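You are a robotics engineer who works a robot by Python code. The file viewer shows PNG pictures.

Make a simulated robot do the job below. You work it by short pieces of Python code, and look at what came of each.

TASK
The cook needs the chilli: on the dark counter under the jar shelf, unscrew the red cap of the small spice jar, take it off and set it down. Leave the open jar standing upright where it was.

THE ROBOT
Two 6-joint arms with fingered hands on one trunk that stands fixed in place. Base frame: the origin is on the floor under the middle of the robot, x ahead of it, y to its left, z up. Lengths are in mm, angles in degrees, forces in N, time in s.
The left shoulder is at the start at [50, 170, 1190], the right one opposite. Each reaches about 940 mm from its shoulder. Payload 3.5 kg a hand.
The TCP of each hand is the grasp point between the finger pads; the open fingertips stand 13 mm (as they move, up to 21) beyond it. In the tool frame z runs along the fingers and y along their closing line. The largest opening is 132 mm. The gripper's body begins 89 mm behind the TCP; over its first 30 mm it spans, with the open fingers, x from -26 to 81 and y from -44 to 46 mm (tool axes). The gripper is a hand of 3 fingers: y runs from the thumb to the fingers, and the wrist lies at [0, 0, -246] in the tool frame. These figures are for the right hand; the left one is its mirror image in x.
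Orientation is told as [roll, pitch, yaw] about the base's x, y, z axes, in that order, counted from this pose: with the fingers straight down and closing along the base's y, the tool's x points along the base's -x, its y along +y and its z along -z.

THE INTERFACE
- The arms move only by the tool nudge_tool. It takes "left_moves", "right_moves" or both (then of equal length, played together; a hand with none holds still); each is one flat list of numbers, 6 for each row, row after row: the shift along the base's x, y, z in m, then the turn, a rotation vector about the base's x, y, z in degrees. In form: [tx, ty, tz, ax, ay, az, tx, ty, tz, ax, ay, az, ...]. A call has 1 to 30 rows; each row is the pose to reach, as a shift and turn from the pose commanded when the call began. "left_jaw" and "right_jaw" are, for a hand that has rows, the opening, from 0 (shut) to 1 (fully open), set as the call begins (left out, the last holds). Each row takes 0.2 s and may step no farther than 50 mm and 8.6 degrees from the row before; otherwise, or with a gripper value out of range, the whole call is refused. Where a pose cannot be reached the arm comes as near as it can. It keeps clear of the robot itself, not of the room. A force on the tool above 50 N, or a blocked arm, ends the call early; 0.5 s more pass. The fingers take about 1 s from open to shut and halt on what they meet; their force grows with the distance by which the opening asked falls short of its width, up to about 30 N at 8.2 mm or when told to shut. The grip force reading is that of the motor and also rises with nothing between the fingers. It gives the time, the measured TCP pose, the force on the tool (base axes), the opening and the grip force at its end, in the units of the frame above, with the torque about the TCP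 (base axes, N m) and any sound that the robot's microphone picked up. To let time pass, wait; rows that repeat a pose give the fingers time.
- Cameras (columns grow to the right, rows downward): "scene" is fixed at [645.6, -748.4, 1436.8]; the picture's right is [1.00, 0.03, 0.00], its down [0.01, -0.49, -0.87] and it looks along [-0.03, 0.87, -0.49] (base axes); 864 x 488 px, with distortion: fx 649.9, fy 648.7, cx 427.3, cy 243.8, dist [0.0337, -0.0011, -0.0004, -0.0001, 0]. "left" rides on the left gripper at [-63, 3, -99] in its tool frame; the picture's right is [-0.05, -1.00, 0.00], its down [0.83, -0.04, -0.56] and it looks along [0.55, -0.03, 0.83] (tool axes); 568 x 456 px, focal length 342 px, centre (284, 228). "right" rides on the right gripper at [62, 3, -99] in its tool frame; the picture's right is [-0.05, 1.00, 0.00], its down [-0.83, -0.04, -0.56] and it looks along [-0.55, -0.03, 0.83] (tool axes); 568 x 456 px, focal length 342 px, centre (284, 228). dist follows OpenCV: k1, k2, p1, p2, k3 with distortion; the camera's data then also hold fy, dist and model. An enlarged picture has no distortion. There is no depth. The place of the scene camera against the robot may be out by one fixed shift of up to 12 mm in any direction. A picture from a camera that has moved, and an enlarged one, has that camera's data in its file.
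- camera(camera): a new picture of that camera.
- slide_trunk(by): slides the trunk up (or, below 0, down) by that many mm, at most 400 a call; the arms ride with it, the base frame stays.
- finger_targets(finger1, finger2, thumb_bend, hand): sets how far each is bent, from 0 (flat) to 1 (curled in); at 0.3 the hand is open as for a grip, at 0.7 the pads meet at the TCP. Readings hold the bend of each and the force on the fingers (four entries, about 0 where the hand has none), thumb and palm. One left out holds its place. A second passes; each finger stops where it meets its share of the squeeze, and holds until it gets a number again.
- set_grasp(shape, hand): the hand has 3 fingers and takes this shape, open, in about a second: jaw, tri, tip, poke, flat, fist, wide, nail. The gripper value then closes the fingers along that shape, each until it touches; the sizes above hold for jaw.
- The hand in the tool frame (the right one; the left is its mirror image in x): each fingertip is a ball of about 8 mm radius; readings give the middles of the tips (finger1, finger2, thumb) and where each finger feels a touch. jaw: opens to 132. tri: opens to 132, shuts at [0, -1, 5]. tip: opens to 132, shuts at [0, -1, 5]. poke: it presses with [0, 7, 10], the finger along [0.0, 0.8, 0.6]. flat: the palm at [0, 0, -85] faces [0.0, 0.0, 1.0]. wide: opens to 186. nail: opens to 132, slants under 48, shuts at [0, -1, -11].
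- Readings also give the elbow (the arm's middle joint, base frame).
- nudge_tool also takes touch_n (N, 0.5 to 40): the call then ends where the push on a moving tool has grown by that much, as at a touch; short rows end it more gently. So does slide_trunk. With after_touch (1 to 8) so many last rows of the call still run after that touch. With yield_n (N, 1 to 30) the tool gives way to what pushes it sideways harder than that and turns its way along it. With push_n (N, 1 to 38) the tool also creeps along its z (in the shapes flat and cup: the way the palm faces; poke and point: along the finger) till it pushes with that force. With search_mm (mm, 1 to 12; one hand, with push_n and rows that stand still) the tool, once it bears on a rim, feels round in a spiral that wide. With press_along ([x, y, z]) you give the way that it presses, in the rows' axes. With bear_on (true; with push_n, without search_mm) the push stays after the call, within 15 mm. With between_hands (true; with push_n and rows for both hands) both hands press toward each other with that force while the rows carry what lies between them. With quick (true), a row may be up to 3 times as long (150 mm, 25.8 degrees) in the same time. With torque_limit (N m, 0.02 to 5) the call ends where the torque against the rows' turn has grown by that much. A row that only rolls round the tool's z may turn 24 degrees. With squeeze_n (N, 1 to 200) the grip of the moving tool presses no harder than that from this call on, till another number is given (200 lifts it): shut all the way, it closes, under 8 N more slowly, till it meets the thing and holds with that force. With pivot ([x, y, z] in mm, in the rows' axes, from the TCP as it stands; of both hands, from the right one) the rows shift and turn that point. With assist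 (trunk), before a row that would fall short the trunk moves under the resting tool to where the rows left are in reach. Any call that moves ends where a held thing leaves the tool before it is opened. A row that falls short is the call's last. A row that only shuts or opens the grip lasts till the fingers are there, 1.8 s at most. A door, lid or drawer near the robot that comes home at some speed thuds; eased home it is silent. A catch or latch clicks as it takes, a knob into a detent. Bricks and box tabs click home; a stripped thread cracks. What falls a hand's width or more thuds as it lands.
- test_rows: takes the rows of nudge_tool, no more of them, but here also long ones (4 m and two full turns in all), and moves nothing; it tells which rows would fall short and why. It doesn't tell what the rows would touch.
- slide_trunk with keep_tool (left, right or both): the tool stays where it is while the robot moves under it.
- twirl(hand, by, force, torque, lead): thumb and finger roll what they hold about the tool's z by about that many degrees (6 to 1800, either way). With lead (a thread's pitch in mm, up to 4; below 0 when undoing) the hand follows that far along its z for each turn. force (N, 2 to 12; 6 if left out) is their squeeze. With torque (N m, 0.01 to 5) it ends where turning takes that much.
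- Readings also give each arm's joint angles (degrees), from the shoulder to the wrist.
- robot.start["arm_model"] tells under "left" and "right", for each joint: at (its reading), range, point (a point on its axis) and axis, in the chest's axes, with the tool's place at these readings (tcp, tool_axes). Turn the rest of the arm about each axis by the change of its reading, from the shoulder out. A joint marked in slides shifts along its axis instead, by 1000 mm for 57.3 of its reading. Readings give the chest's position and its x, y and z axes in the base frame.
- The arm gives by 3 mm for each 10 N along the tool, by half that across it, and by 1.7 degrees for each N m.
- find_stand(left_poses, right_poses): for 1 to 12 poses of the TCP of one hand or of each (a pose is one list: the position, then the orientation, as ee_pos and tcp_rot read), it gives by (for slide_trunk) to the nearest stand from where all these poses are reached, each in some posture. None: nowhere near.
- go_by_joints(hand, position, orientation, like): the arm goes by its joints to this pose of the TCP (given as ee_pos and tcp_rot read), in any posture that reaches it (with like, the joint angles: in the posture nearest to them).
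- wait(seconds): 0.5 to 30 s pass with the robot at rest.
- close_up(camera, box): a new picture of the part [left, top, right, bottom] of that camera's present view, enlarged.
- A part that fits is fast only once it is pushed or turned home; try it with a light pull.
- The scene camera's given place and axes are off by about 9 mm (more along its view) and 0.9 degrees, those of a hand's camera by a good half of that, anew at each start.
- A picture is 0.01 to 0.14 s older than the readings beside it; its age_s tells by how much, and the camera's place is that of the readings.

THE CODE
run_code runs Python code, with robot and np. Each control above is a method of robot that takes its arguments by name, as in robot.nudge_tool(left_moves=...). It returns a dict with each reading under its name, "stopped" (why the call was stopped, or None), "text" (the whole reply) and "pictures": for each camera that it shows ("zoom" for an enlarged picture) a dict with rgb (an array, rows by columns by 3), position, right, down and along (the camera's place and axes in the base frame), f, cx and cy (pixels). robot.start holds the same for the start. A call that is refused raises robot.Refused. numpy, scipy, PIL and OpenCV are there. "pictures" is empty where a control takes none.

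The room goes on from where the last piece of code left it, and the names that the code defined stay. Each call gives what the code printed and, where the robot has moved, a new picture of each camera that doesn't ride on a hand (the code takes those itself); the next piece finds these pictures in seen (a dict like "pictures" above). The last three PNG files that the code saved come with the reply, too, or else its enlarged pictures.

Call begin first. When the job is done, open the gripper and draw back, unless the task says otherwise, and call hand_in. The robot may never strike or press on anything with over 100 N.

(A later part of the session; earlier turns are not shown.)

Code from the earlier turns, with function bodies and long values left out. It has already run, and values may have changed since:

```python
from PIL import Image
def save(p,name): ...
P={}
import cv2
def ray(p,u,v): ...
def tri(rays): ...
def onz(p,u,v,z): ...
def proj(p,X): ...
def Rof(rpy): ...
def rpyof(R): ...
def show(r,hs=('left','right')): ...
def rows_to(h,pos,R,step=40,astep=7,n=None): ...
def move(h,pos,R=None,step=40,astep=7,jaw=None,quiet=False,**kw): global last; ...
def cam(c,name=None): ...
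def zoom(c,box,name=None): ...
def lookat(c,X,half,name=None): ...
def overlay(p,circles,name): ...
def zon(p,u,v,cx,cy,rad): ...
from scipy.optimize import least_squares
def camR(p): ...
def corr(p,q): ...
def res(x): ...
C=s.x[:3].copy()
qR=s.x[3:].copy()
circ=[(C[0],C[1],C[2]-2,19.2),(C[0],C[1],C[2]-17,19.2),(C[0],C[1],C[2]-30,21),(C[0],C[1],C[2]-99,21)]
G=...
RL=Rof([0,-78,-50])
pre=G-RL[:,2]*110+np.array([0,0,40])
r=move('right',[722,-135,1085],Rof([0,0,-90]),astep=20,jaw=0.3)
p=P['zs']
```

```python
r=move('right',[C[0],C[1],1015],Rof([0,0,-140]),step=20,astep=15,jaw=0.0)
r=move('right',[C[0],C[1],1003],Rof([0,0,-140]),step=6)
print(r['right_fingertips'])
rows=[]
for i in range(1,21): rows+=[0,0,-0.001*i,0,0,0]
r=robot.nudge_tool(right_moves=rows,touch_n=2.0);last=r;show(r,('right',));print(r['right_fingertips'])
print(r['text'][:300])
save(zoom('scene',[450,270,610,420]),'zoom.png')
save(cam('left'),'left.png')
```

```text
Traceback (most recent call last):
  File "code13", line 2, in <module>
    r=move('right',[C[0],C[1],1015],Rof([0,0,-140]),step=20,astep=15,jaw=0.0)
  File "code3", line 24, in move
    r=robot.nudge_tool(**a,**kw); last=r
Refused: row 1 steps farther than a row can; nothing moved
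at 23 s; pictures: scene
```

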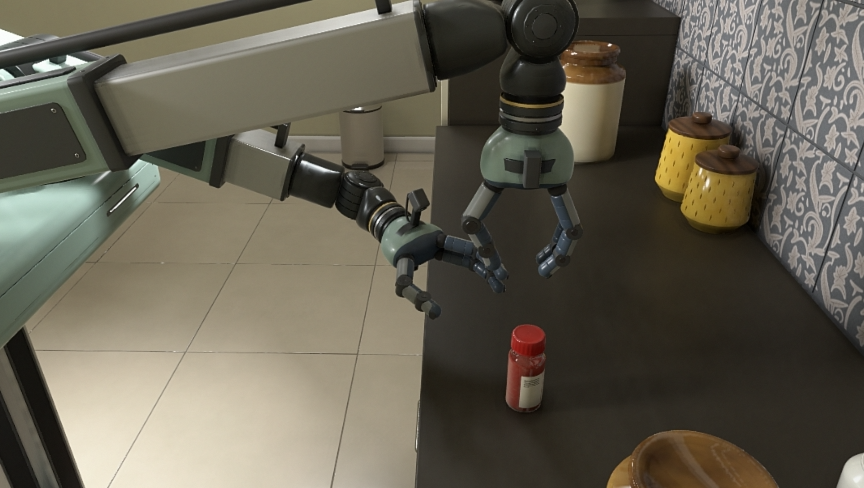

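```python
r=move('right',[C[0],C[1],1020],Rof([0,0,-140]),step=20,astep=7,jaw=0.0)
r=move('right',[C[0],C[1],1005],Rof([0,0,-140]),step=6)
print(r['right_fingertips'])
rows=[]
for i in range(1,21): rows+=[0,0,-0.001*i,0,0,0]
r=robot.nudge_tool(right_moves=rows,touch_n=2.0);last=r;show(r,('right',));print(r['right_fingertips'])
print(r['text'][:300])
save(zoom('scene',[450,270,610,420]),'zoom.png')
save(cam('left'),'left.png')
```

```text
t 25.3 stopped None
right pos [738.9, -130.6, 1019.9] rot [0.0, 0.0, -140.1] F [-0.2, -0.9, -0.6] M [0.01, 0.03, 0.0] open 0.2 grip 30.2 ff [0.0, 0.0, 0.0, 0.1, 0.0, 0.0] J [-3.4, 96.4, 0.0, 15.7, 0.0, -96.4, 53.4]
chest [0.8, 0.5, 1189.5]
t 26.4 stopped None
right pos [736.6, -127.9, 1004.5] rot [0.0, 0.0, -140.0] F [0.2, 0.9, -0.5] M [0.01, -0.02, -0.02] open 0.2 grip 29.6 ff [0.0, 0.0, 0.0, 0.0, 0.0, 0.0] J [-3.5, 95.2, 0.0, 15.5, 0.0, -95.1, 53.4]
chest [0.8, 0.5, 1189.5]
[[11.5, -1.1, 2.8], [-12.8, -0.6, 3.2], [-0.1, -0.3, 1.7]]
t 30.1 stopped stopped in row 16 (right hand): the force on the tool changed by as much as was asked; the commanded pose now lies on the row's line, as far along as the tool got
right pos [737.9, -128.4, 992.7] rot [0.0, 0.0, -140.0] F [0.0, -0.2, 0.9] M [0.01, 0.03, 0.0] open 0.2 grip 30.3 ff [0.0, 0.1, 0.0, 0.1, 0.0, 0.0] J [-3.4, 94.1, 0.0, 15.5, 0.0, -94.1, 53.4]
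chest [0.7, 0.5, 1189.5]
[[11.5, -1.1, 2.8], [-12.8, -0.6, 3.2], [-0.1, -0.3, 1.7]]
clock: 30.1
left_ee_pos: [668.8, -47.1, 979.7]
left_tcp_rot: [0.8, -78.1, -50.6]
left_contact_force: [-0.2, 0.4, -0.1]
left_moment: [0.03, 0.04, 0.01]
left_opening: 90.1
left_grasp_force: 0.1
left_shape: jaw
left_bend: [0.42, 0.42, 0.43]
left_finger forces: [0.0, 0.1, 0.0, 0.1, 0.0, 0.0]
left_finger
at 30 s; pictures: scene, zoom.png, left.png
```

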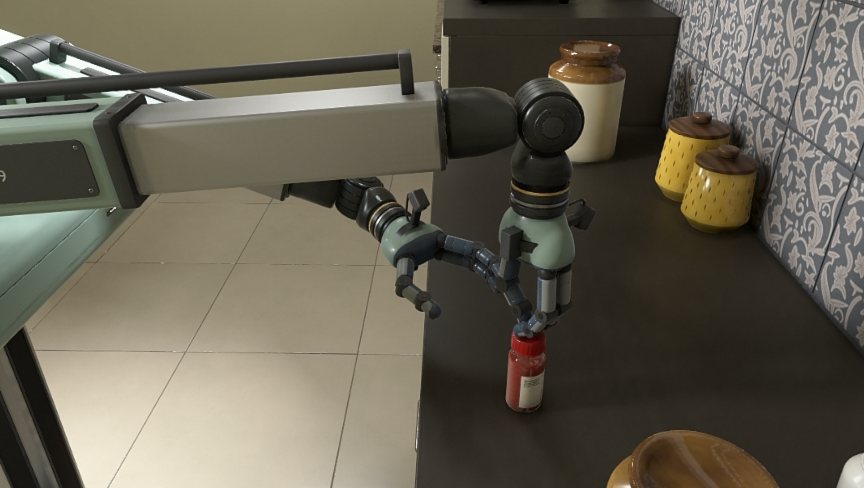

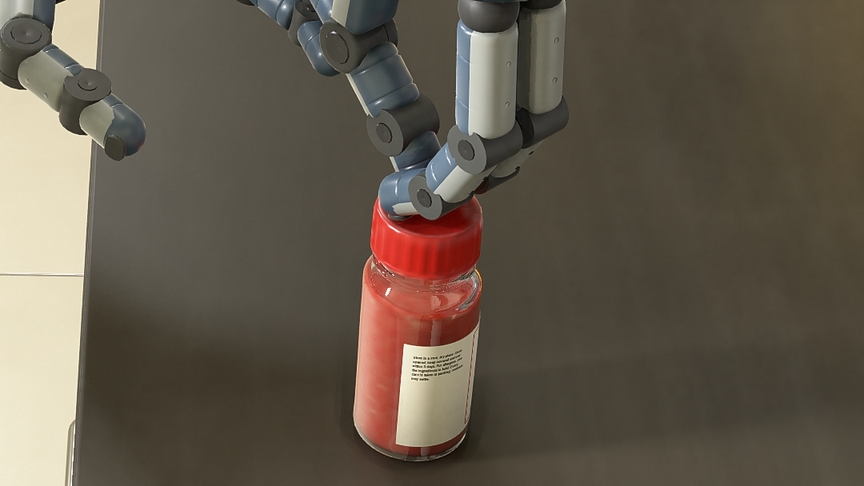

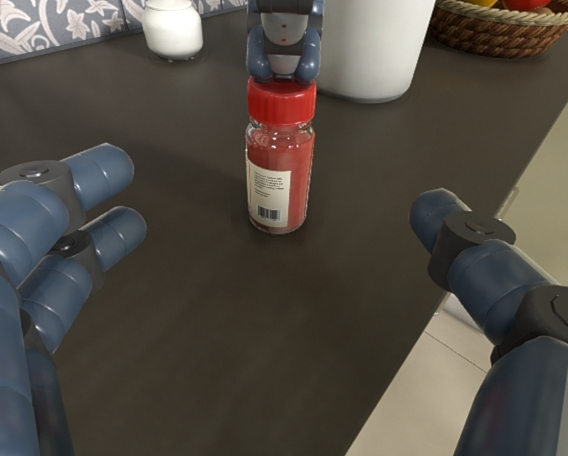

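```python
r=move('right',[730,-135,1060],Rof([0,0,-140]),step=20)
r=robot.nudge_tool(right_moves=[0]*6*2,right_jaw=0.45);last=r
G=np.array([C[0],C[1],919.])-RL[:,2]*2
r=move('left',G-RL[:,2]*55+[0,0,8],RL,step=12,touch_n=6)
save(cam('left'),'left.png')
r=move('left',G,RL,step=8,touch_n=4)
save(cam('left'),'left.png');save(cam('right'),'right.png')
save(zoom('scene',[400,270,640,430]),'zoom.png')
```

```text
t 31.4 stopped None
right pos [728.3, -134.1, 1056.5] rot [0.0, 0.0, -140.0] F [0.0, -0.4, -0.1] M [0.0, -0.02, -0.03] open 0.2 grip 29.9 ff [0.0, 0.0, 0.0, 0.0, 0.0, 0.0] J [-3.0, 99.6, 0.0, 15.5, 0.0, -99.6, 53.0]
chest [0.8, 0.5, 1189.5]
t 35.9 stopped None
left pos [701.4, -83.9, 937.8] rot [1.0, -78.2, -50.8] F [-0.2, 0.3, -0.2] M [-0.03, 0.01, -0.01] open 90.1 grip 0.0 ff [0.0, 0.1, 0.0, 0.1, 0.0, 0.1] J [-8.1, 68.1, 0.0, 6.8, 97.3, -41.0, -20.1]
chest [0.8, 0.4, 1189.5]
t 38.7 stopped None
left pos [738.0, -130.4, 922.6] rot [-1.1, -77.9, -49.1] F [1.1, -1.5, 0.3] M [-0.01, 0.03, 0.0] open 90.1 grip 0.0 ff [0.0, 0.1, 0.0, 0.1, 0.0, 0.1] J [-12.1, 68.4, 0.0, 9.6, 98.2, -37.7, -19.5]
chest [0.9, 0.3, 1189.5]
at 39 s; pictures: scene, left.png, right.png, zoom.png
```

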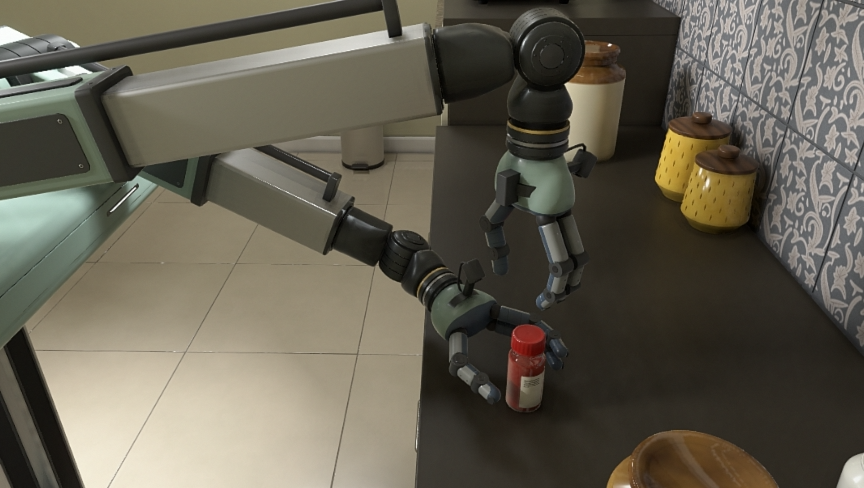

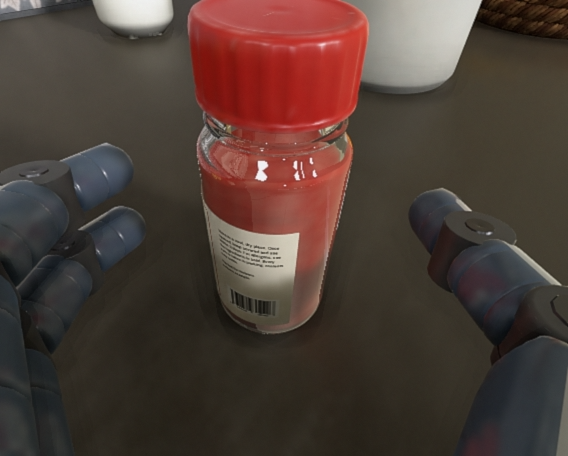

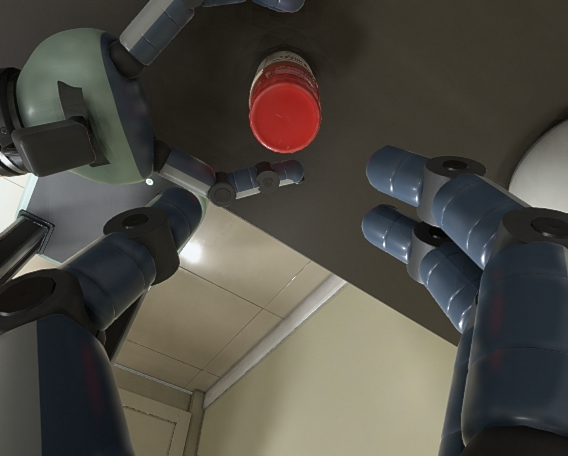

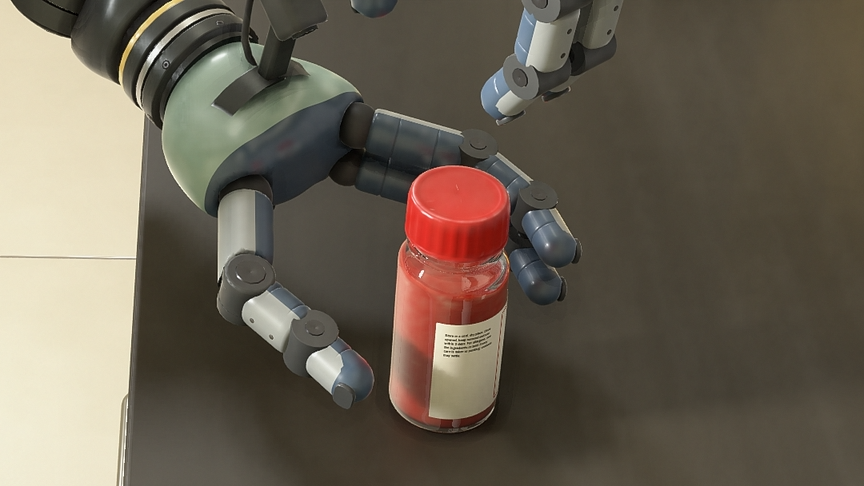

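```python
def nudge(h,d=(0,0,0),rv=(0,0,0),n=2,hold=0,jaw=None,**kw):
    global last
    rows=[]
    for i in range(1,n+1): rows+=[float(x)*i/n/1000 for x in d]+[float(x)*i/n for x in rv]
    rows+=rows[-6:]*hold
    a={h+'_moves':rows}
    if jaw is not None:a[h+'_jaw']=jaw
    r=robot.nudge_tool(**a,**kw);last=r;return r
def tips(r,h):
    R=Rof(r[h+'_tcp_rot']);return (np.array(r[h+'_ee_pos'])+np.array(r[h+'_fingertips'])@R.T).round(1)
r=nudge('left',(-1.8,3.0,-2),n=2,hold=2,jaw=0.42);show(r,('left',));print(tips(r,'left'))
print((tips(r,'left')-[C[0],C[1],920])@Rof([0,-90,-50]))
save(cam('left'),'left.png');save(lookat('right',[738,-129,930],110),'right.png')
```

```text
t 40.1 stopped None
left pos [736.7, -125.6, 917.5] rot [-1.1, -77.9, -49.1] F [-0.1, 0.0, -0.1] M [-0.03, 0.0, 0.04] open 54.4 grip 0.0 ff [0.0, 0.1, 0.1, 0.0, 0.1, 0.0] J [-11.7, 68.1, 0.0, 9.5, 98.5, -38.1, -20.0]
chest [0.9, 0.3, 1189.5]
[[ 768.3 -109.4  927.7]
 [ 765.8 -104.8  903.9]
 [ 711.1 -151.9  916.5]]
[[ -7.7         35.72745215   4.086929  ]
 [ 16.1         36.76916405  -1.04384446]
 [  3.5        -35.4087634   -0.12363344]]
at 40 s; pictures: scene, left.png, right.png
```

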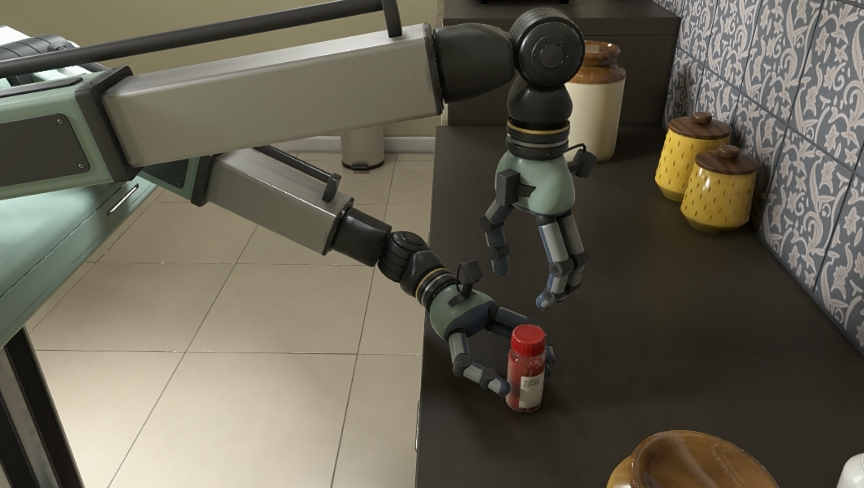

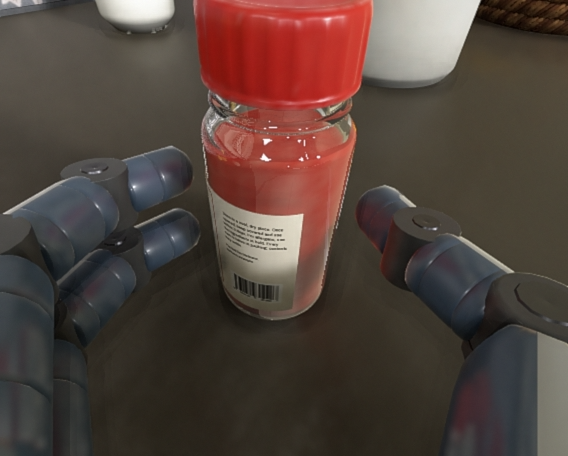

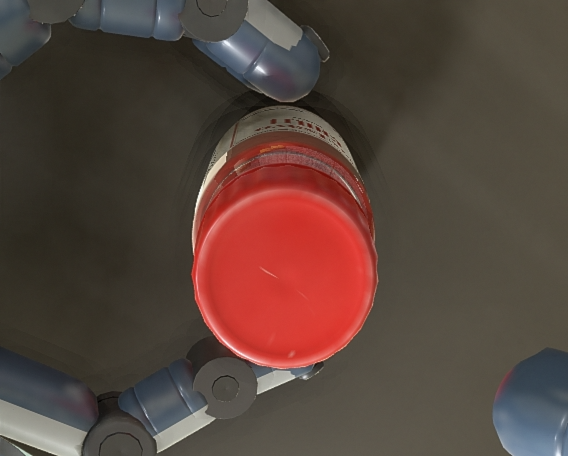

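```python
r=nudge('left',n=1,hold=3,jaw=0.0,squeeze_n=5);show(r,('left',))
r=nudge('left',n=1,hold=3,jaw=0.0,squeeze_n=200);show(r,('left',))
print((tips(r,'left')-[C[0],C[1],920])@Rof([0,-90,-50]))
P['lh']=cam('left','left.png');P['r8z']=lookat('right',[738,-129,930],110,'right.png')
save(zoom('scene',[400,270,640,430]),'zoom.png')
```

```text
t 41.8 stopped None
left pos [736.5, -125.7, 917.6] rot [-1.0, -77.9, -49.3] F [-0.6, -0.4, 0.7] M [-0.01, -0.01, -0.02] open 37.1 grip 5.0 ff [2.3, 2.5, 0.0, 0.0, 5.3, 0.0] J [-11.7, 68.1, 0.0, 9.5, 98.5, -38.1, -20.0]
chest [0.8, 0.3, 1189.5]
t 42.7 stopped None
left pos [736.6, -125.7, 917.5] rot [-1.0, -77.8, -49.2] F [-0.6, 0.0, -1.4] M [0.05, 0.02, -0.04] open 36.3 grip 29.7 ff [14.5, 14.8, 0.0, 0.0, 29.6, 0.1] J [-11.7, 68.1, 0.0, 9.5, 98.5, -38.1, -20.0]
chest [0.8, 0.3, 1189.5]
[[ -8.3         26.81748352   3.65977697]
 [ 15.6         27.47352285  -1.01136983]
 [  2.8        -24.81787164  -0.76629328]]
at 43 s; pictures: scene, left.png, right.png, zoom.png
```

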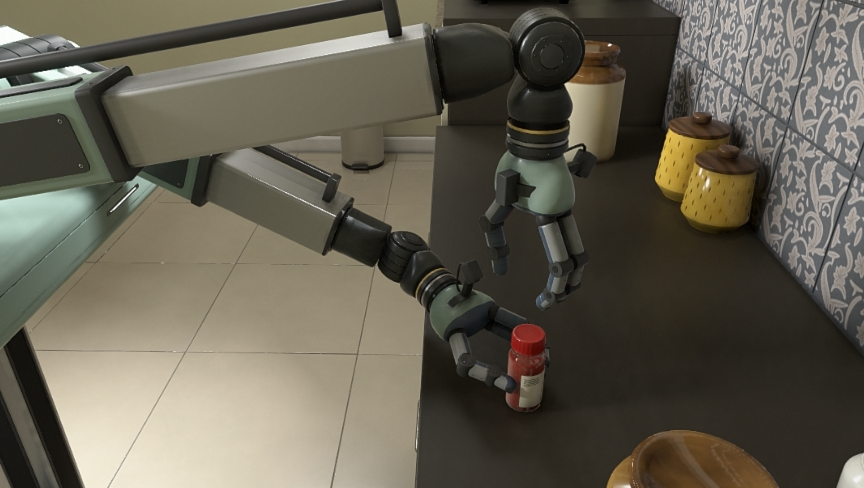

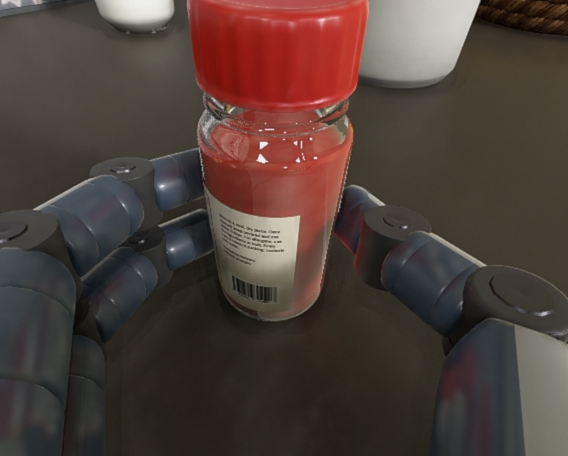

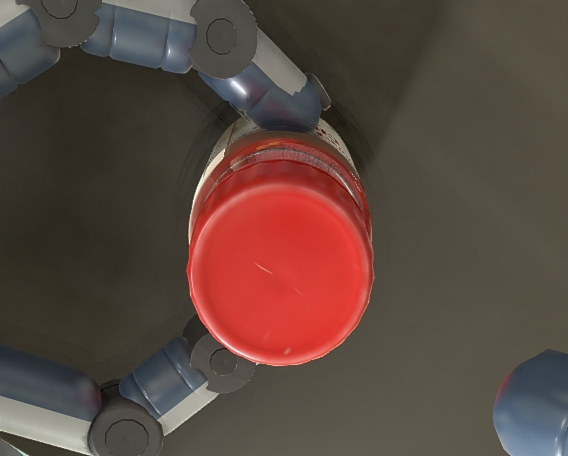

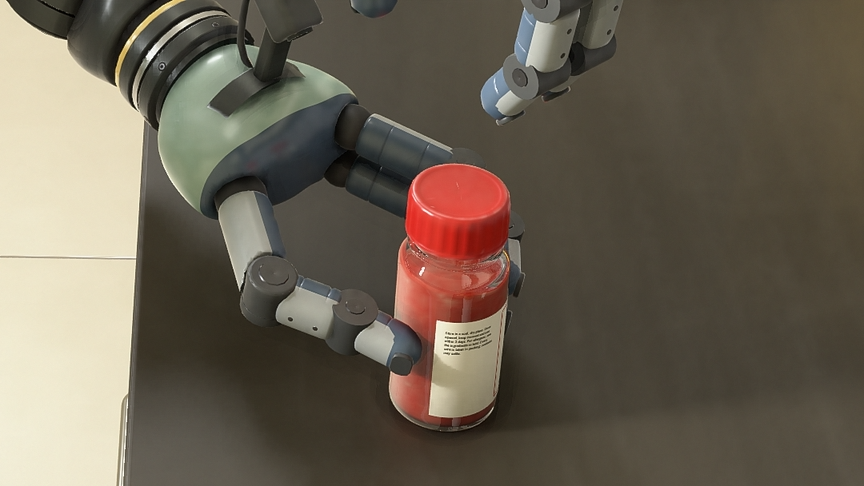

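```python
p=corr(P['r8z'],qR); C2=onz(p,280,272,C[2]);print(C2)
C2[2]=980.5
r=nudge('right',rv=(0,0,-90),n=6);show(r,('right',))
RR=Rof([0,0,-230])
r=move('right',[C2[0],C2[1],1010],RR,step=15)
r=move('right',[C2[0],C2[1],1000],RR,step=5)
print((tips(r,'right')-C2)@RR)
save(cam('right'),'right.png');save(cam('left'),'left.png')
```

```text
[ 739.12890442 -127.6581242   977.82506053]
t 44.4 stopped None
right pos [730.3, -135.8, 1058.9] rot [-0.1, -0.2, 129.8] F [0.5, -0.5, -0.1] M [0.04, 0.0, 0.0] open 59.0 grip 0.1 ff [0.0, 0.0, 0.0, 0.0, 0.1, 0.1] J [-2.8, 99.7, 0.0, 15.5, 0.2, -99.7, 143.1]
chest [0.9, 0.3, 1189.5]
t 45.7 stopped None
right pos [739.6, -128.3, 1010.6] rot [0.3, 0.2, 129.9] F [-0.5, 0.8, 0.0] M [0.0, -0.01, -0.02] open 59.0 grip 0.0 ff [0.1, 0.1, 0.1, 0.0, 0.1, 0.1] J [-3.6, 95.6, 0.0, 15.6, -0.3, -95.7, 143.7]
chest [0.9, 0.3, 1189.5]
t 46.7 stopped None
right pos [738.6, -125.3, 1001.3] rot [-0.1, -0.2, 130.5] F [0.3, 0.2, -0.2] M [-0.01, -0.01, 0.0] open 59.0 grip 0.0 ff [0.0, 0.1, 0.0, 0.1, 0.0, 0.1] J [-3.6, 94.7, 0.0, 15.6, 0.2, -94.8, 143.2]
chest [0.9, 0.3, 1189.5]
[[ 10.00522221  36.3688263  -15.5       ]
 [-12.92613785  36.31661768 -15.8       ]
 [ -3.28183278 -40.05070111 -16.4       ]]
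at 47 s; pictures: scene, right.png, left.png
```

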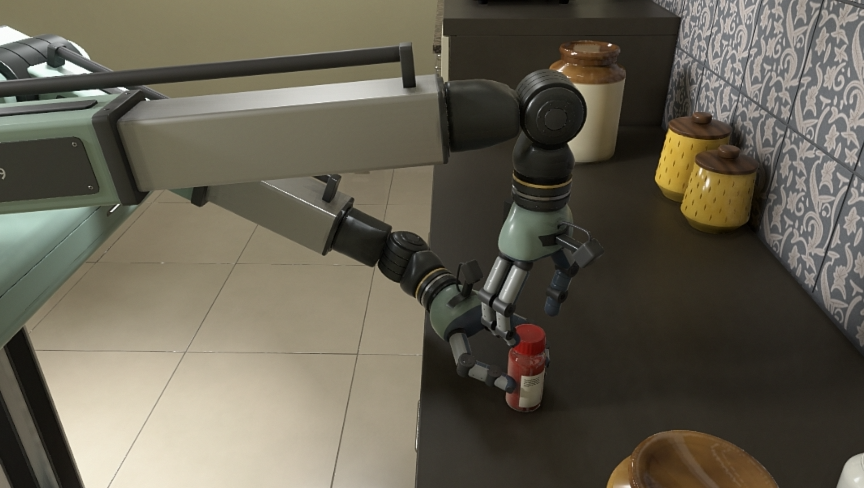

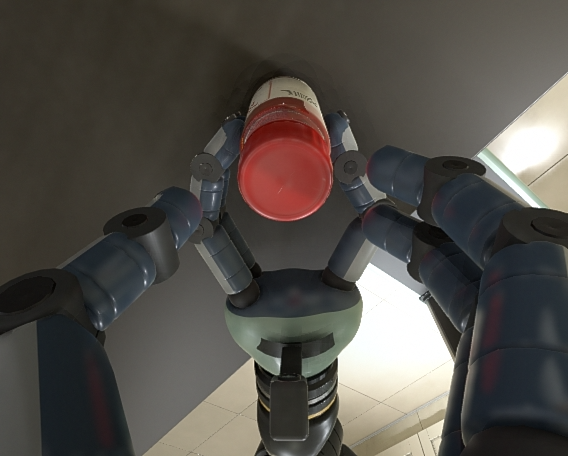

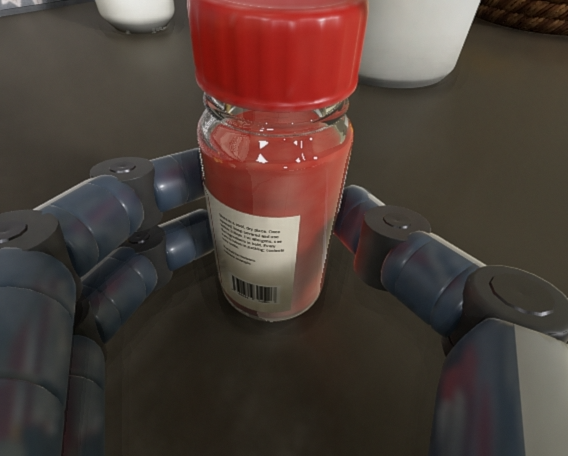

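```python
def capfit(p,z,thr=None):
    # centre of the cap's top from the far rim of the red outline
    im=np.asarray(p['rgb']).astype(float)
    m=((im[...,0]>1.9*im[...,1])&(im[...,0]>90)).astype('uint8')
    cs,_=cv2.findContours(m,cv2.RETR_EXTERNAL,cv2.CHAIN_APPROX_NONE);cn=max(cs,key=cv2.contourArea)[:,0,:]
    vmax=cn[:,1].max();w=cn[:,0].max()-cn[:,0].min()
    q=cn[cn[:,1]>vmax-0.38*w]
    X=np.array([onz(p,u,v,z)[:2] for u,v in q])
    s=least_squares(lambda a:np.linalg.norm(X-a[:2],axis=1)-a[2],np.r_[X.mean(0),19],loss='soft_l1',f_scale=0.3)
    return s.x
for k in ['r4z','r5z','r6z','r8z']: print(k,capfit(corr(P[k],qR),C[2]-2).round(1))
p=lookat('right',[739,-128,975],80,'right.png');f=capfit(corr(p,qR),C[2]-2);print(f.round(1),'tcp',last['right_ee_pos'])
```

```text
r4z [ 739.5 -129.8   18.6]
r5z [ 738.1 -129.8   18.5]
r6z [ 739.5 -129.6   18.9]
r8z [ 738.2 -128.5   18.6]
[ 738.8 -126.9   18.6] tcp [738.6, -125.3, 1001.3]
at 47 s; pictures: right.png
```

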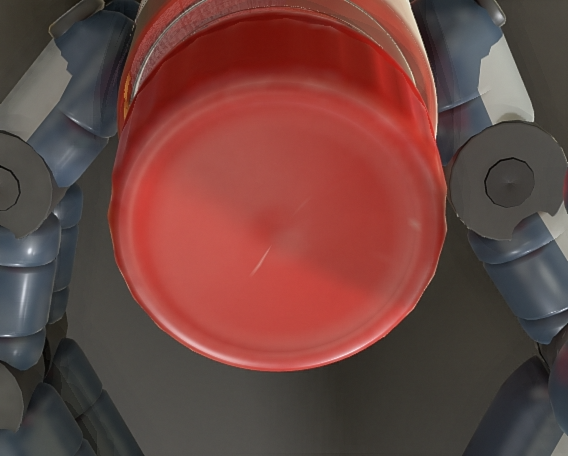

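```python
r=nudge('right',(0.2,-1.5,-24),n=6,hold=1,touch_n=4);show(r)
print(((tips(r,'right')-C2)@RR).round(1))
p=lookat('right',[739,-128,975],130,'right.png');f=capfit(corr(p,qR),C[2]-2);print(f.round(1),'tcp',last['right_ee_pos'])
save(cam('left'),'left.png');save(zoom('scene',[420,240,640,420]),'zoom.png')
```

```text
t 48.5 stopped None
left pos [736.8, -125.6, 917.5] rot [-1.0, -77.8, -49.4] F [-0.7, 0.3, -0.2] M [-0.01, -0.06, -0.07] open 36.1 grip 30.5 ff [14.2, 14.3, 0.0, 0.0, 28.3, 0.0] J [-11.7, 68.1, 0.0, 9.5, 98.5, -38.1, -20.1]
right pos [737.8, -128.8, 973.9] rot [-0.1, -0.2, 130.5] F [0.0, -0.5, 0.4] M [0.0, 0.01, 0.0] open 59.0 grip 0.1 ff [0.0, 0.1, 0.0, 0.0, 0.0, 0.0] J [-3.4, 92.6, 0.0, 15.5, 0.2, -92.7, 143.1]
chest [0.9, 0.3, 1189.5]
[[ 12.2  39.2  11.9]
 [-10.8  39.2  11.6]
 [ -1.1 -37.2  11. ]]
[ 739.3 -128.2   18.7] tcp [737.8, -128.8, 973.9]
at 48 s; pictures: scene, right.png, left.png, zoom.png
```

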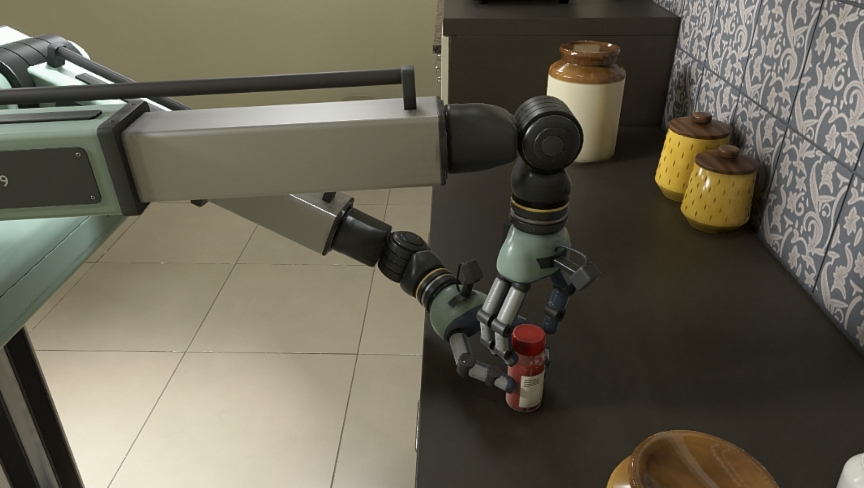

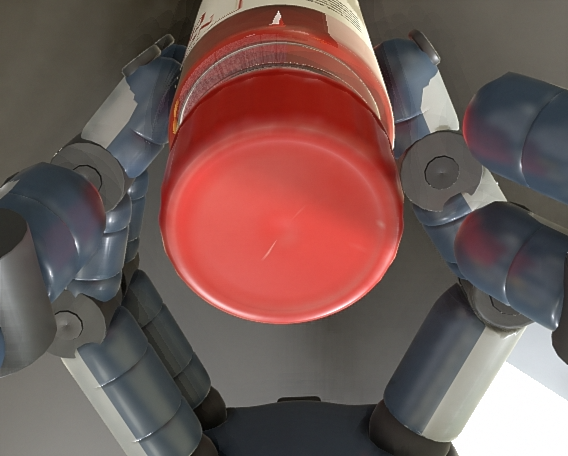

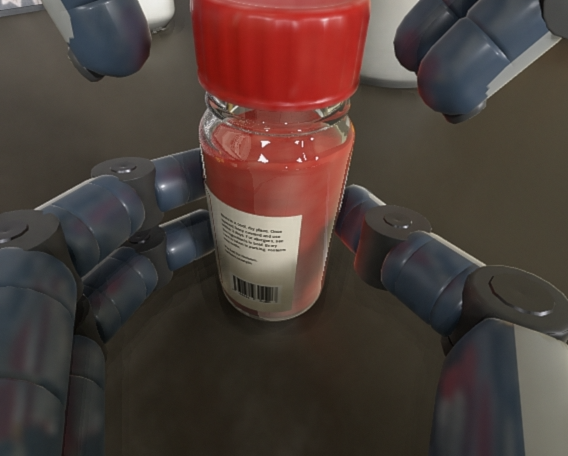

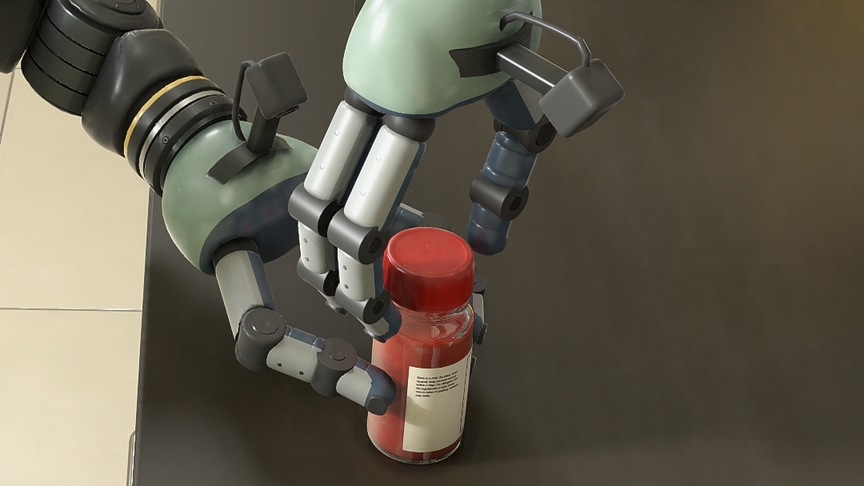

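```python
r=nudge('right',(1.2,0.8,2.8),n=2,hold=1);show(r,('right',))
r=nudge('right',n=1,hold=3,jaw=0.0,squeeze_n=5);show(r)
print(((tips(r,'right')-C2)@RR).round(1))
save(cam('left'),'left.png');save(zoom('scene',[470,280,590,400]),'zoom.png');save(cam('right'),'right.png')
```

```text
t 49.1 stopped None
right pos [738.7, -129.6, 978.1] rot [-0.1, -0.2, 130.5] F [0.2, -0.1, 0.5] M [0.0, -0.02, -0.02] open 59.0 grip 0.0 ff [0.0, 0.1, 0.1, 0.0, 0.0, 0.1] J [-3.4, 92.9, 0.0, 15.5, 0.2, -92.9, 143.1]
chest [0.9, 0.3, 1189.5]
t 51.3 stopped None
left pos [736.7, -125.5, 917.5] rot [-1.0, -77.9, -49.4] F [-0.4, 0.7, 0.3] M [0.04, -0.05, -0.01] open 36.0 grip 29.9 ff [14.2, 14.3, 0.0, 0.0, 28.6, 0.0] J [-11.7, 68.1, 0.0, 9.5, 98.5, -38.1, -20.1]
right pos [740.4, -127.9, 976.0] rot [-0.1, -0.2, 130.5] F [1.4, -0.1, 0.1] M [-0.02, 0.0, 0.03] open 30.6 grip 4.8 ff [3.1, 2.5, 0.1, 0.1, 5.6, 0.0] J [-3.5, 92.9, 0.0, 15.5, 0.2, -92.9, 143.1]
chest [1.0, 0.3, 1189.5]
[[ 14.1  22.7  10.1]
 [-11.   23.2   9.4]
 [  1.1 -26.3   9. ]]
at 51 s; pictures: scene, left.png, zoom.png, right.png
```

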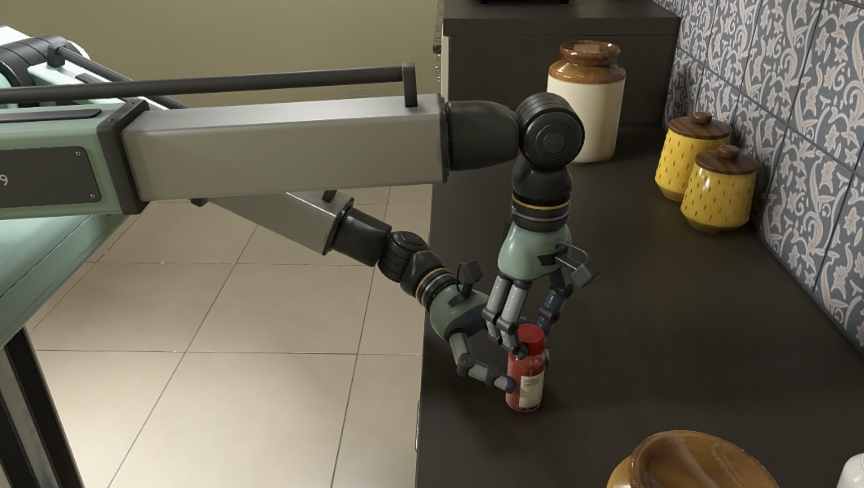

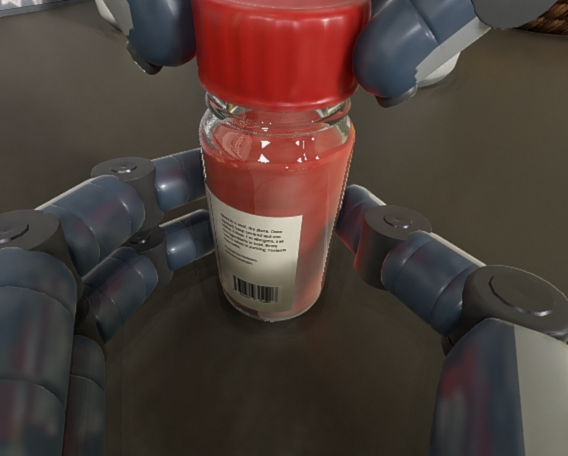

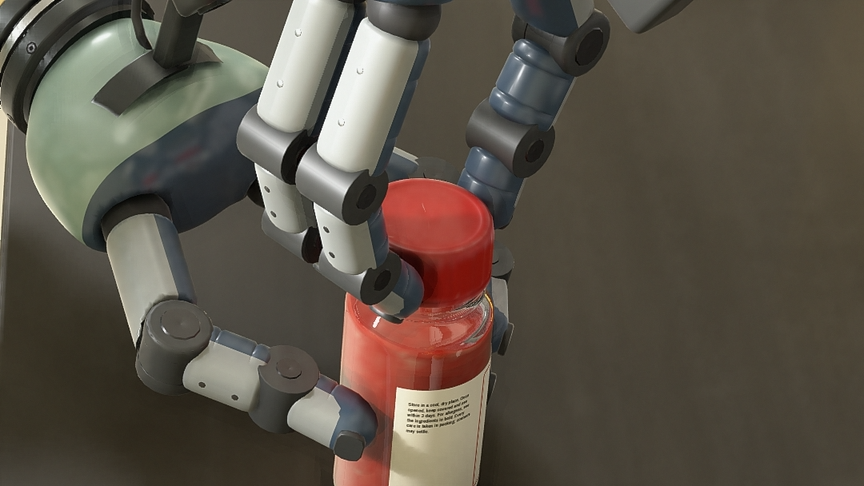

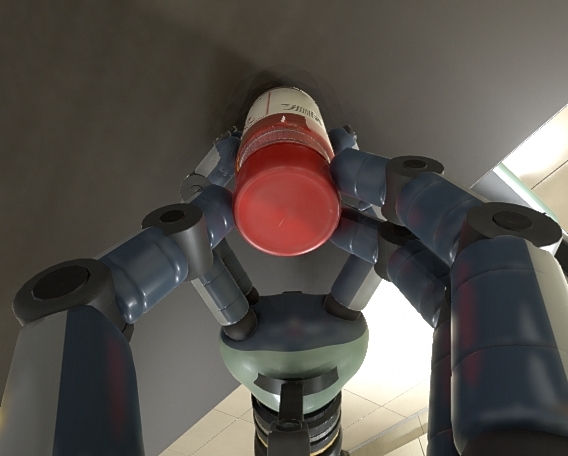

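```python
r=nudge('right',n=1,hold=2,jaw=0.0,squeeze_n=200);show(r)
for i in range(4):
    r=nudge('right',rv=(0,0,5),n=2,hold=1,torque_limit=1.5);show(r)
    print([l for l in r['text'].split('\n') if 'sound' in l or 'hear' in l])
    if r['stopped']:break
save(cam('left'),'left.png');save(cam('right'),'right.png')
```

```text
t 52.0 stopped None
left pos [736.7, -125.6, 917.6] rot [-0.8, -77.8, -49.8] F [0.2, -0.5, 0.2] M [0.04, -0.02, -0.02] open 36.0 grip 30.2 ff [14.2, 14.5, 0.0, 0.1, 28.9, 0.0] J [-11.7, 68.1, 0.0, 9.5, 98.5, -38.1, -20.1]
right pos [740.4, -127.8, 975.6] rot [0.0, -0.2, 130.5] F [0.1, 0.6, -0.2] M [-0.03, 0.06, 0.02] open 29.8 grip 29.3 ff [14.4, 14.2, 0.0, 0.1, 27.9, 0.0] J [-3.5, 92.9, 0.0, 15.5, 0.2, -92.9, 143.0]
chest [1.0, 0.3, 1189.5]
t 52.9 stopped None
left pos [737.0, -125.3, 917.5] rot [-0.7, -77.9, -49.3] F [0.8, 0.4, 1.7] M [0.02, -0.03, 0.15] open 35.8 grip 30.4 ff [13.9, 14.5, 0.1, 0.1, 28.0, 0.0] J [-11.8, 68.1, 0.0, 9.5, 98.7, -37.8, -20.2]
right pos [740.4, -128.2, 975.5] rot [-0.2, 0.1, 134.8] F [-0.7, -0.1, 0.0] M [0.02, 0.04, -0.15] open 29.9 grip 29.9 ff [13.6, 15.3, 0.0, 0.0, 27.7, 0.1] J [-3.5, 92.9, 0.0, 15.5, 0.1, -92.6, 138.6]
chest [0.9, 0.3, 1189.5]
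[]
t 53.7 stopped None
left pos [736.9, -124.8, 919.8] rot [-1.2, -77.9, -48.2] F [1.7, 1.9, 0.5] M [-0.04, 0.01, 0.35] open 36.1 grip 29.9 ff [15.5, 14.8, 0.0, 0.1, 28.2, 0.0] J [-11.9, 68.0, 0.0, 9.4, 99.0, -37.4, -20.2]
right pos [738.8, -126.2, 977.1] rot [-0.1, 0.0, 139.6] F [-2.1, -0.9, -0.4] M [-0.04, 0.04, -0.37] open 29.9 grip 30.1 ff [14.2, 16.3, 0.0, 0.1, 27.4, 0.0] J [-3.6, 92.9, 0.0, 15.5, 0.0, -92.9, 134.0]
chest [1.0, 0.3, 1189.5]
[]
t 54.6 stopped None
left pos [736.8, -124.8, 919.8] rot [-1.7, -77.9, -47.7] F [1.6, 1.9, 1.2] M [-0.09, 0.03, 0.58] open 36.5 grip 30.0 ff [16.6, 16.0, 0.0, 0.0, 30.4, 0.0] J [-12.0, 68.0, 0.0, 9.4, 99.2, -37.0, -20.3]
right pos [737.9, -126.7, 977.1] rot [0.1, 0.2, 144.1] F [-1.3, -1.1, -0.4] M [-0.02, 0.06, -0.52] open 29.8 grip 29.5 ff [13.8, 17.1, 0.1, 0.0, 27.7, 0.1] J [-3.6, 92.9, 0.0, 15.4, -0.2, -92.8, 129.5]
chest [1.0, 0.3, 1189.5]
[]
t 55.4 stopped None
left pos [736.8, -124.9, 919.8] rot [-1.7, -77.9, -47.6] F [2.7, 2.0, 1.1] M [-0.03, 0.06, 0.58] open 36.5 grip 30.6 ff [16.6, 16.1, 0.0, 0.0, 30.2, 0.0] J [-12.0, 68.0, 0.0, 9.4, 99.3, -37.0, -20.3]
right pos [738.2, -126.9, 977.2] rot [0.0, -0.1, 148.9] F [-0.9, -1.5, 0.1] M [-0.03, 0.06, -0.52] open 29.8 grip 29.6 ff [13.9, 17.5, 0.1, 0.0, 27.7, 0.0] J [-3.6, 92.9, 0.0, 15.5, 0.0, -93.0, 124.6]
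chest [1.0, 0.3, 1189.5]
[]
at 55 s; pictures: scene, left.png, right.png
```

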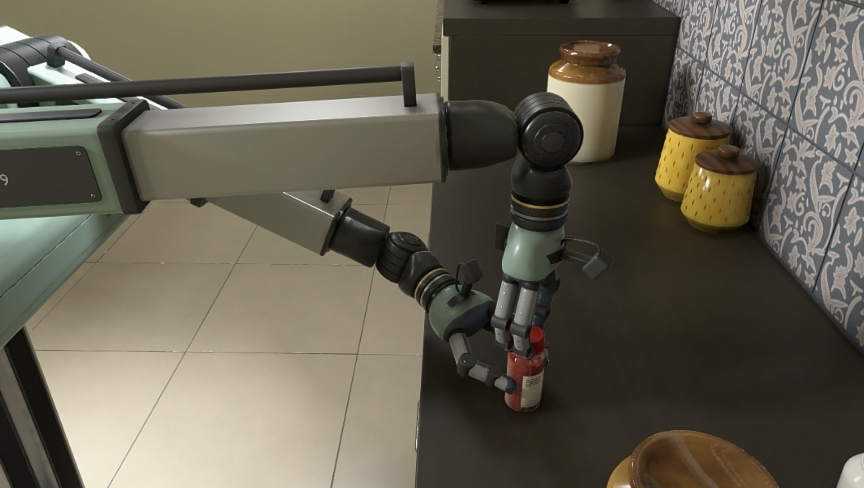

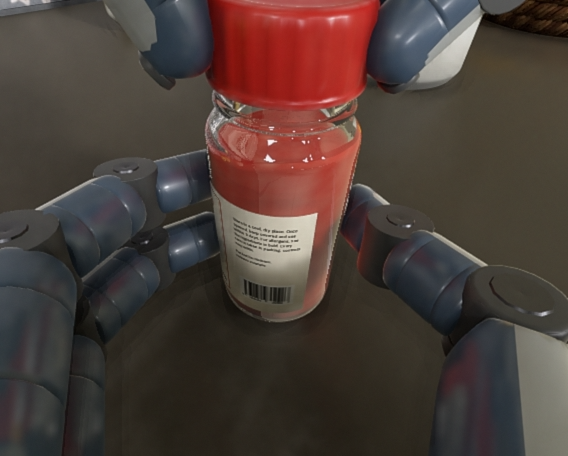

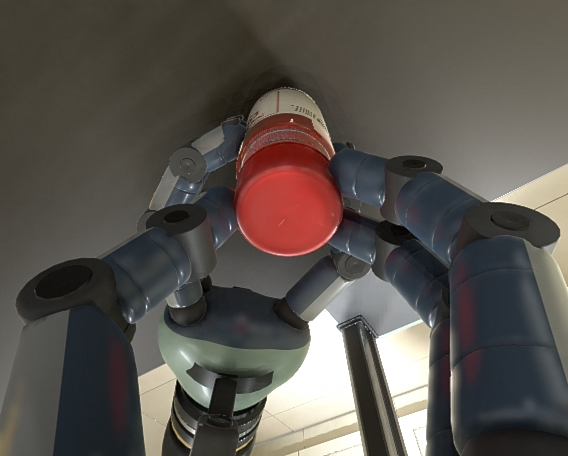

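```python
a=cam('left')['rgb'];b=cam('right')['rgb']
for i in range(2):
    r=nudge('right',rv=(0,0,5),n=2,hold=1,torque_limit=1.0);show(r)
    if r['stopped']:break
a2=cam('left')['rgb'];b2=cam('right')['rgb']
def side(ims,box,name,s=2):
    l,t,rr,bb=box
    im=np.hstack([np.asarray(i)[t:bb,l:rr] for i in ims]).astype('uint8')
    Image.fromarray(cv2.resize(im,None,fx=s,fy=s,interpolation=cv2.INTER_CUBIC)).save(name)
side([P['lh']['rgb'],a,a2],(180,0,390,330),'z1.png');side([b,b2],(200,70,380,270),'z2.png',3)
```

```text
t 56.2 stopped None
left pos [736.9, -124.8, 919.8] rot [-2.0, -77.9, -47.6] F [2.5, 2.0, 0.6] M [-0.04, 0.04, 0.39] open 36.5 grip 30.1 ff [16.3, 16.3, 0.0, 0.0, 29.1, 0.1] J [-11.9, 68.0, 0.0, 9.4, 99.1, -37.2, -20.1]
right pos [738.4, -126.6, 977.3] rot [0.1, 0.2, 154.4] F [-2.8, -2.2, -0.3] M [-0.06, 0.06, -0.38] open 29.4 grip 30.2 ff [13.9, 17.7, 0.1, 0.1, 27.4, 0.0] J [-3.7, 92.9, 0.0, 15.5, -0.2, -92.8, 119.3]
chest [1.0, 0.3, 1189.5]
t 57.0 stopped None
left pos [736.5, -125.2, 920.0] rot [-1.8, -77.9, -48.2] F [2.4, 2.4, 1.6] M [-0.08, 0.01, 0.2] open 36.3 grip 29.9 ff [15.5, 15.7, 0.1, 0.0, 28.2, 0.0] J [-11.8, 68.1, 0.0, 9.4, 98.8, -37.6, -20.0]
right pos [738.2, -127.0, 976.9] rot [0.0, 0.0, 159.6] F [-2.8, -2.1, -0.2] M [-0.06, 0.06, -0.19] open 29.7 grip 30.0 ff [14.2, 17.2, 0.1, 0.1, 27.5, 0.1] J [-3.6, 92.9, 0.0, 15.5, 0.0, -93.1, 114.0]
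chest [1.0, 0.4, 1189.5]
at 57 s; pictures: scene, z1.png, z2.png
```

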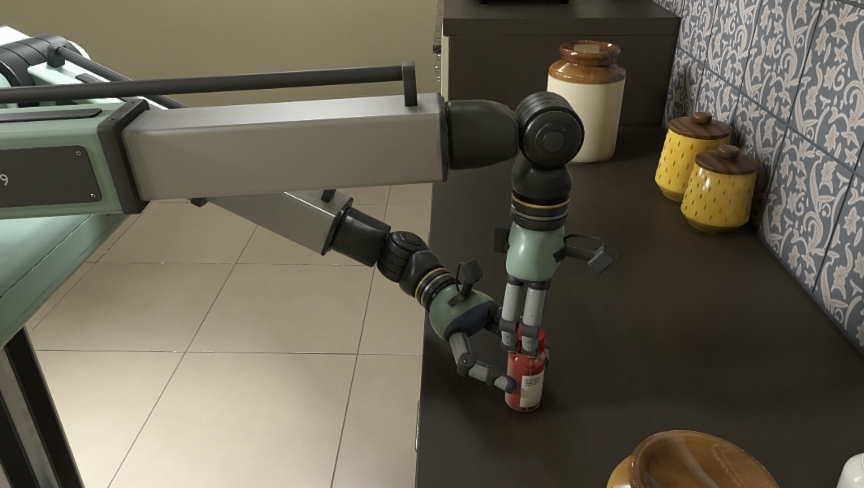

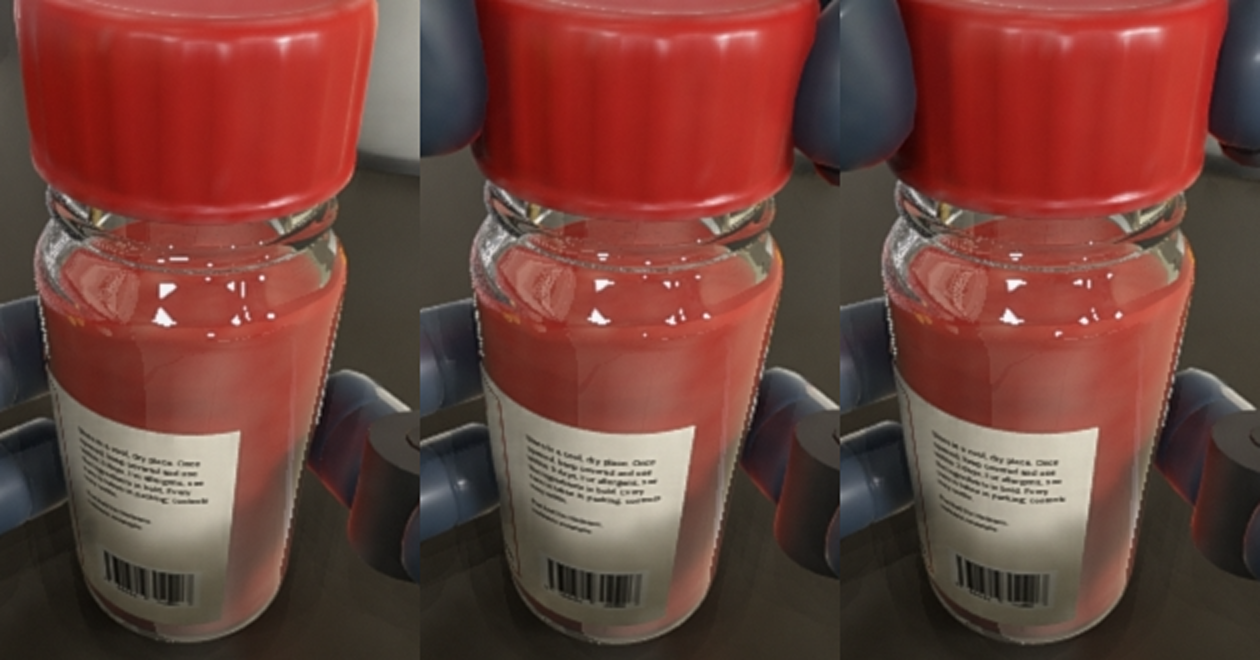

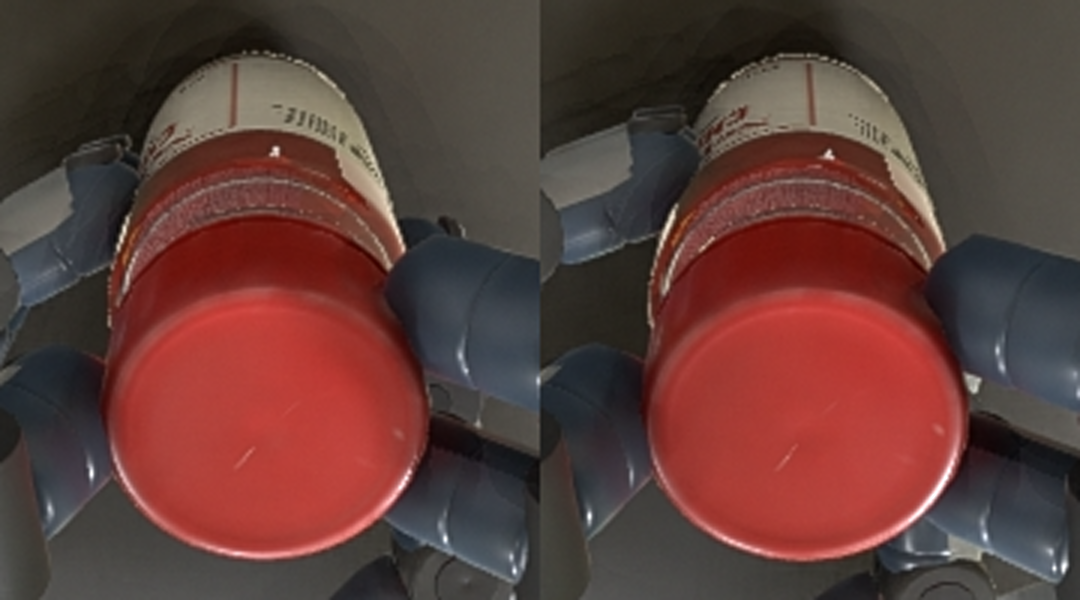

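```python
def brief(r):
    print('R',r['right_ee_pos'],r['right_tcp_rot'],'F',r['right_contact_force'],'M',r['right_moment'],'ff',r['right_finger forces'][:5],'J7',r['right_joint angles'][6],'| L F',r['left_contact_force'],'M',r['left_moment'],r['stopped'])
    extra=[k for k in r if k not in robot.start and k not in('right joints allow a turn about the tool\'s z of',)]
    if extra: print({k:r[k] for k in extra})
def bad(r): return r['stopped'] or np.linalg.norm(r['right_contact_force'])>9 or abs(r['right_moment'][2])>0.4
for i in range(3):
    r=nudge('right',(0,0,0.25),rv=(0,0,30),n=5,hold=2,torque_limit=0.4);brief(r)
    if bad(r):break
    if i==1: save(zoom('scene',[420,240,640,420]),'zoom.png')
save(cam('left'),'left.png');save(cam('right'),'right.png')
```

```text
R [739.4, -128.3, 977.1] [0.1, -0.3, -169.9] F [-1.9, -0.7, -0.5] M [-0.03, 0.02, -0.04] ff [14.3, 16.2, 0.1, 0.0, 28.9] J7 83.4 | L F [1.8, 1.9, 1.1] M [0.03, 0.07, 0.06] None
{'left_mean force': [1.19, 1.33, 1.28], 'left_touch': [[-11.0, 20.3, 4.1], [12.7, 21.4, 3.7], [0.1, -21.5, 3.9]], 'right_mean force': [-1.24, -0.96, -0.33], 'right_touch': [[9.0, 19.4, 5.3], [-10.1, 17.7, 4.9], [0.2, -16.4, 3.9]]}
R [739.6, -128.4, 977.3] [-0.2, -0.2, -139.8] F [-1.9, -1.0, -0.5] M [-0.01, 0.08, -0.03] ff [14.0, 16.0, 0.0, 0.0, 29.5] J7 53.3 | L F [1.5, 1.2, 0.9] M [-0.03, 0.13, 0.08] None
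{'left_mean force': [2.47, 1.3, 1.41], 'left_touch': [[-12.7, 21.6, 3.4], [11.8, 20.7, 4.1], [0.6, -21.1, 3.3]], 'right_mean force': [-2.37, -1.36, -0.24], 'right_touch': [[9.4, 18.8, 5.7], [-9.9, 18.0, 5.1], [0.3, -18.6, 4.1]]}
R [739.3, -128.8, 977.6] [-0.3, -0.3, -110.1] F [-1.8, -1.9, -1.1] M [0.0, 0.04, -0.04] ff [13.9, 15.6, 0.1, 0.1, 30.1] J7 23.7 | L F [2.8, 2.0, 0.8] M [-0.1, 0.05, 0.08] None
{'left_mean force': [2.43, 2.19, 0.79], 'left_touch': [[-11.8, 21.4, 4.1], [12.1, 20.9, 4.3], [-0.3, -20.8, 3.8]], 'right_mean force': [-1.93, -1.86, -0.18], 'right_touch': [[9.7, 19.5, 5.2], [-10.1, 17.0, 4.7], [0.1, -17.6, 4.0]]}
at 62 s; pictures: scene, zoom.png, left.png, right.png
```

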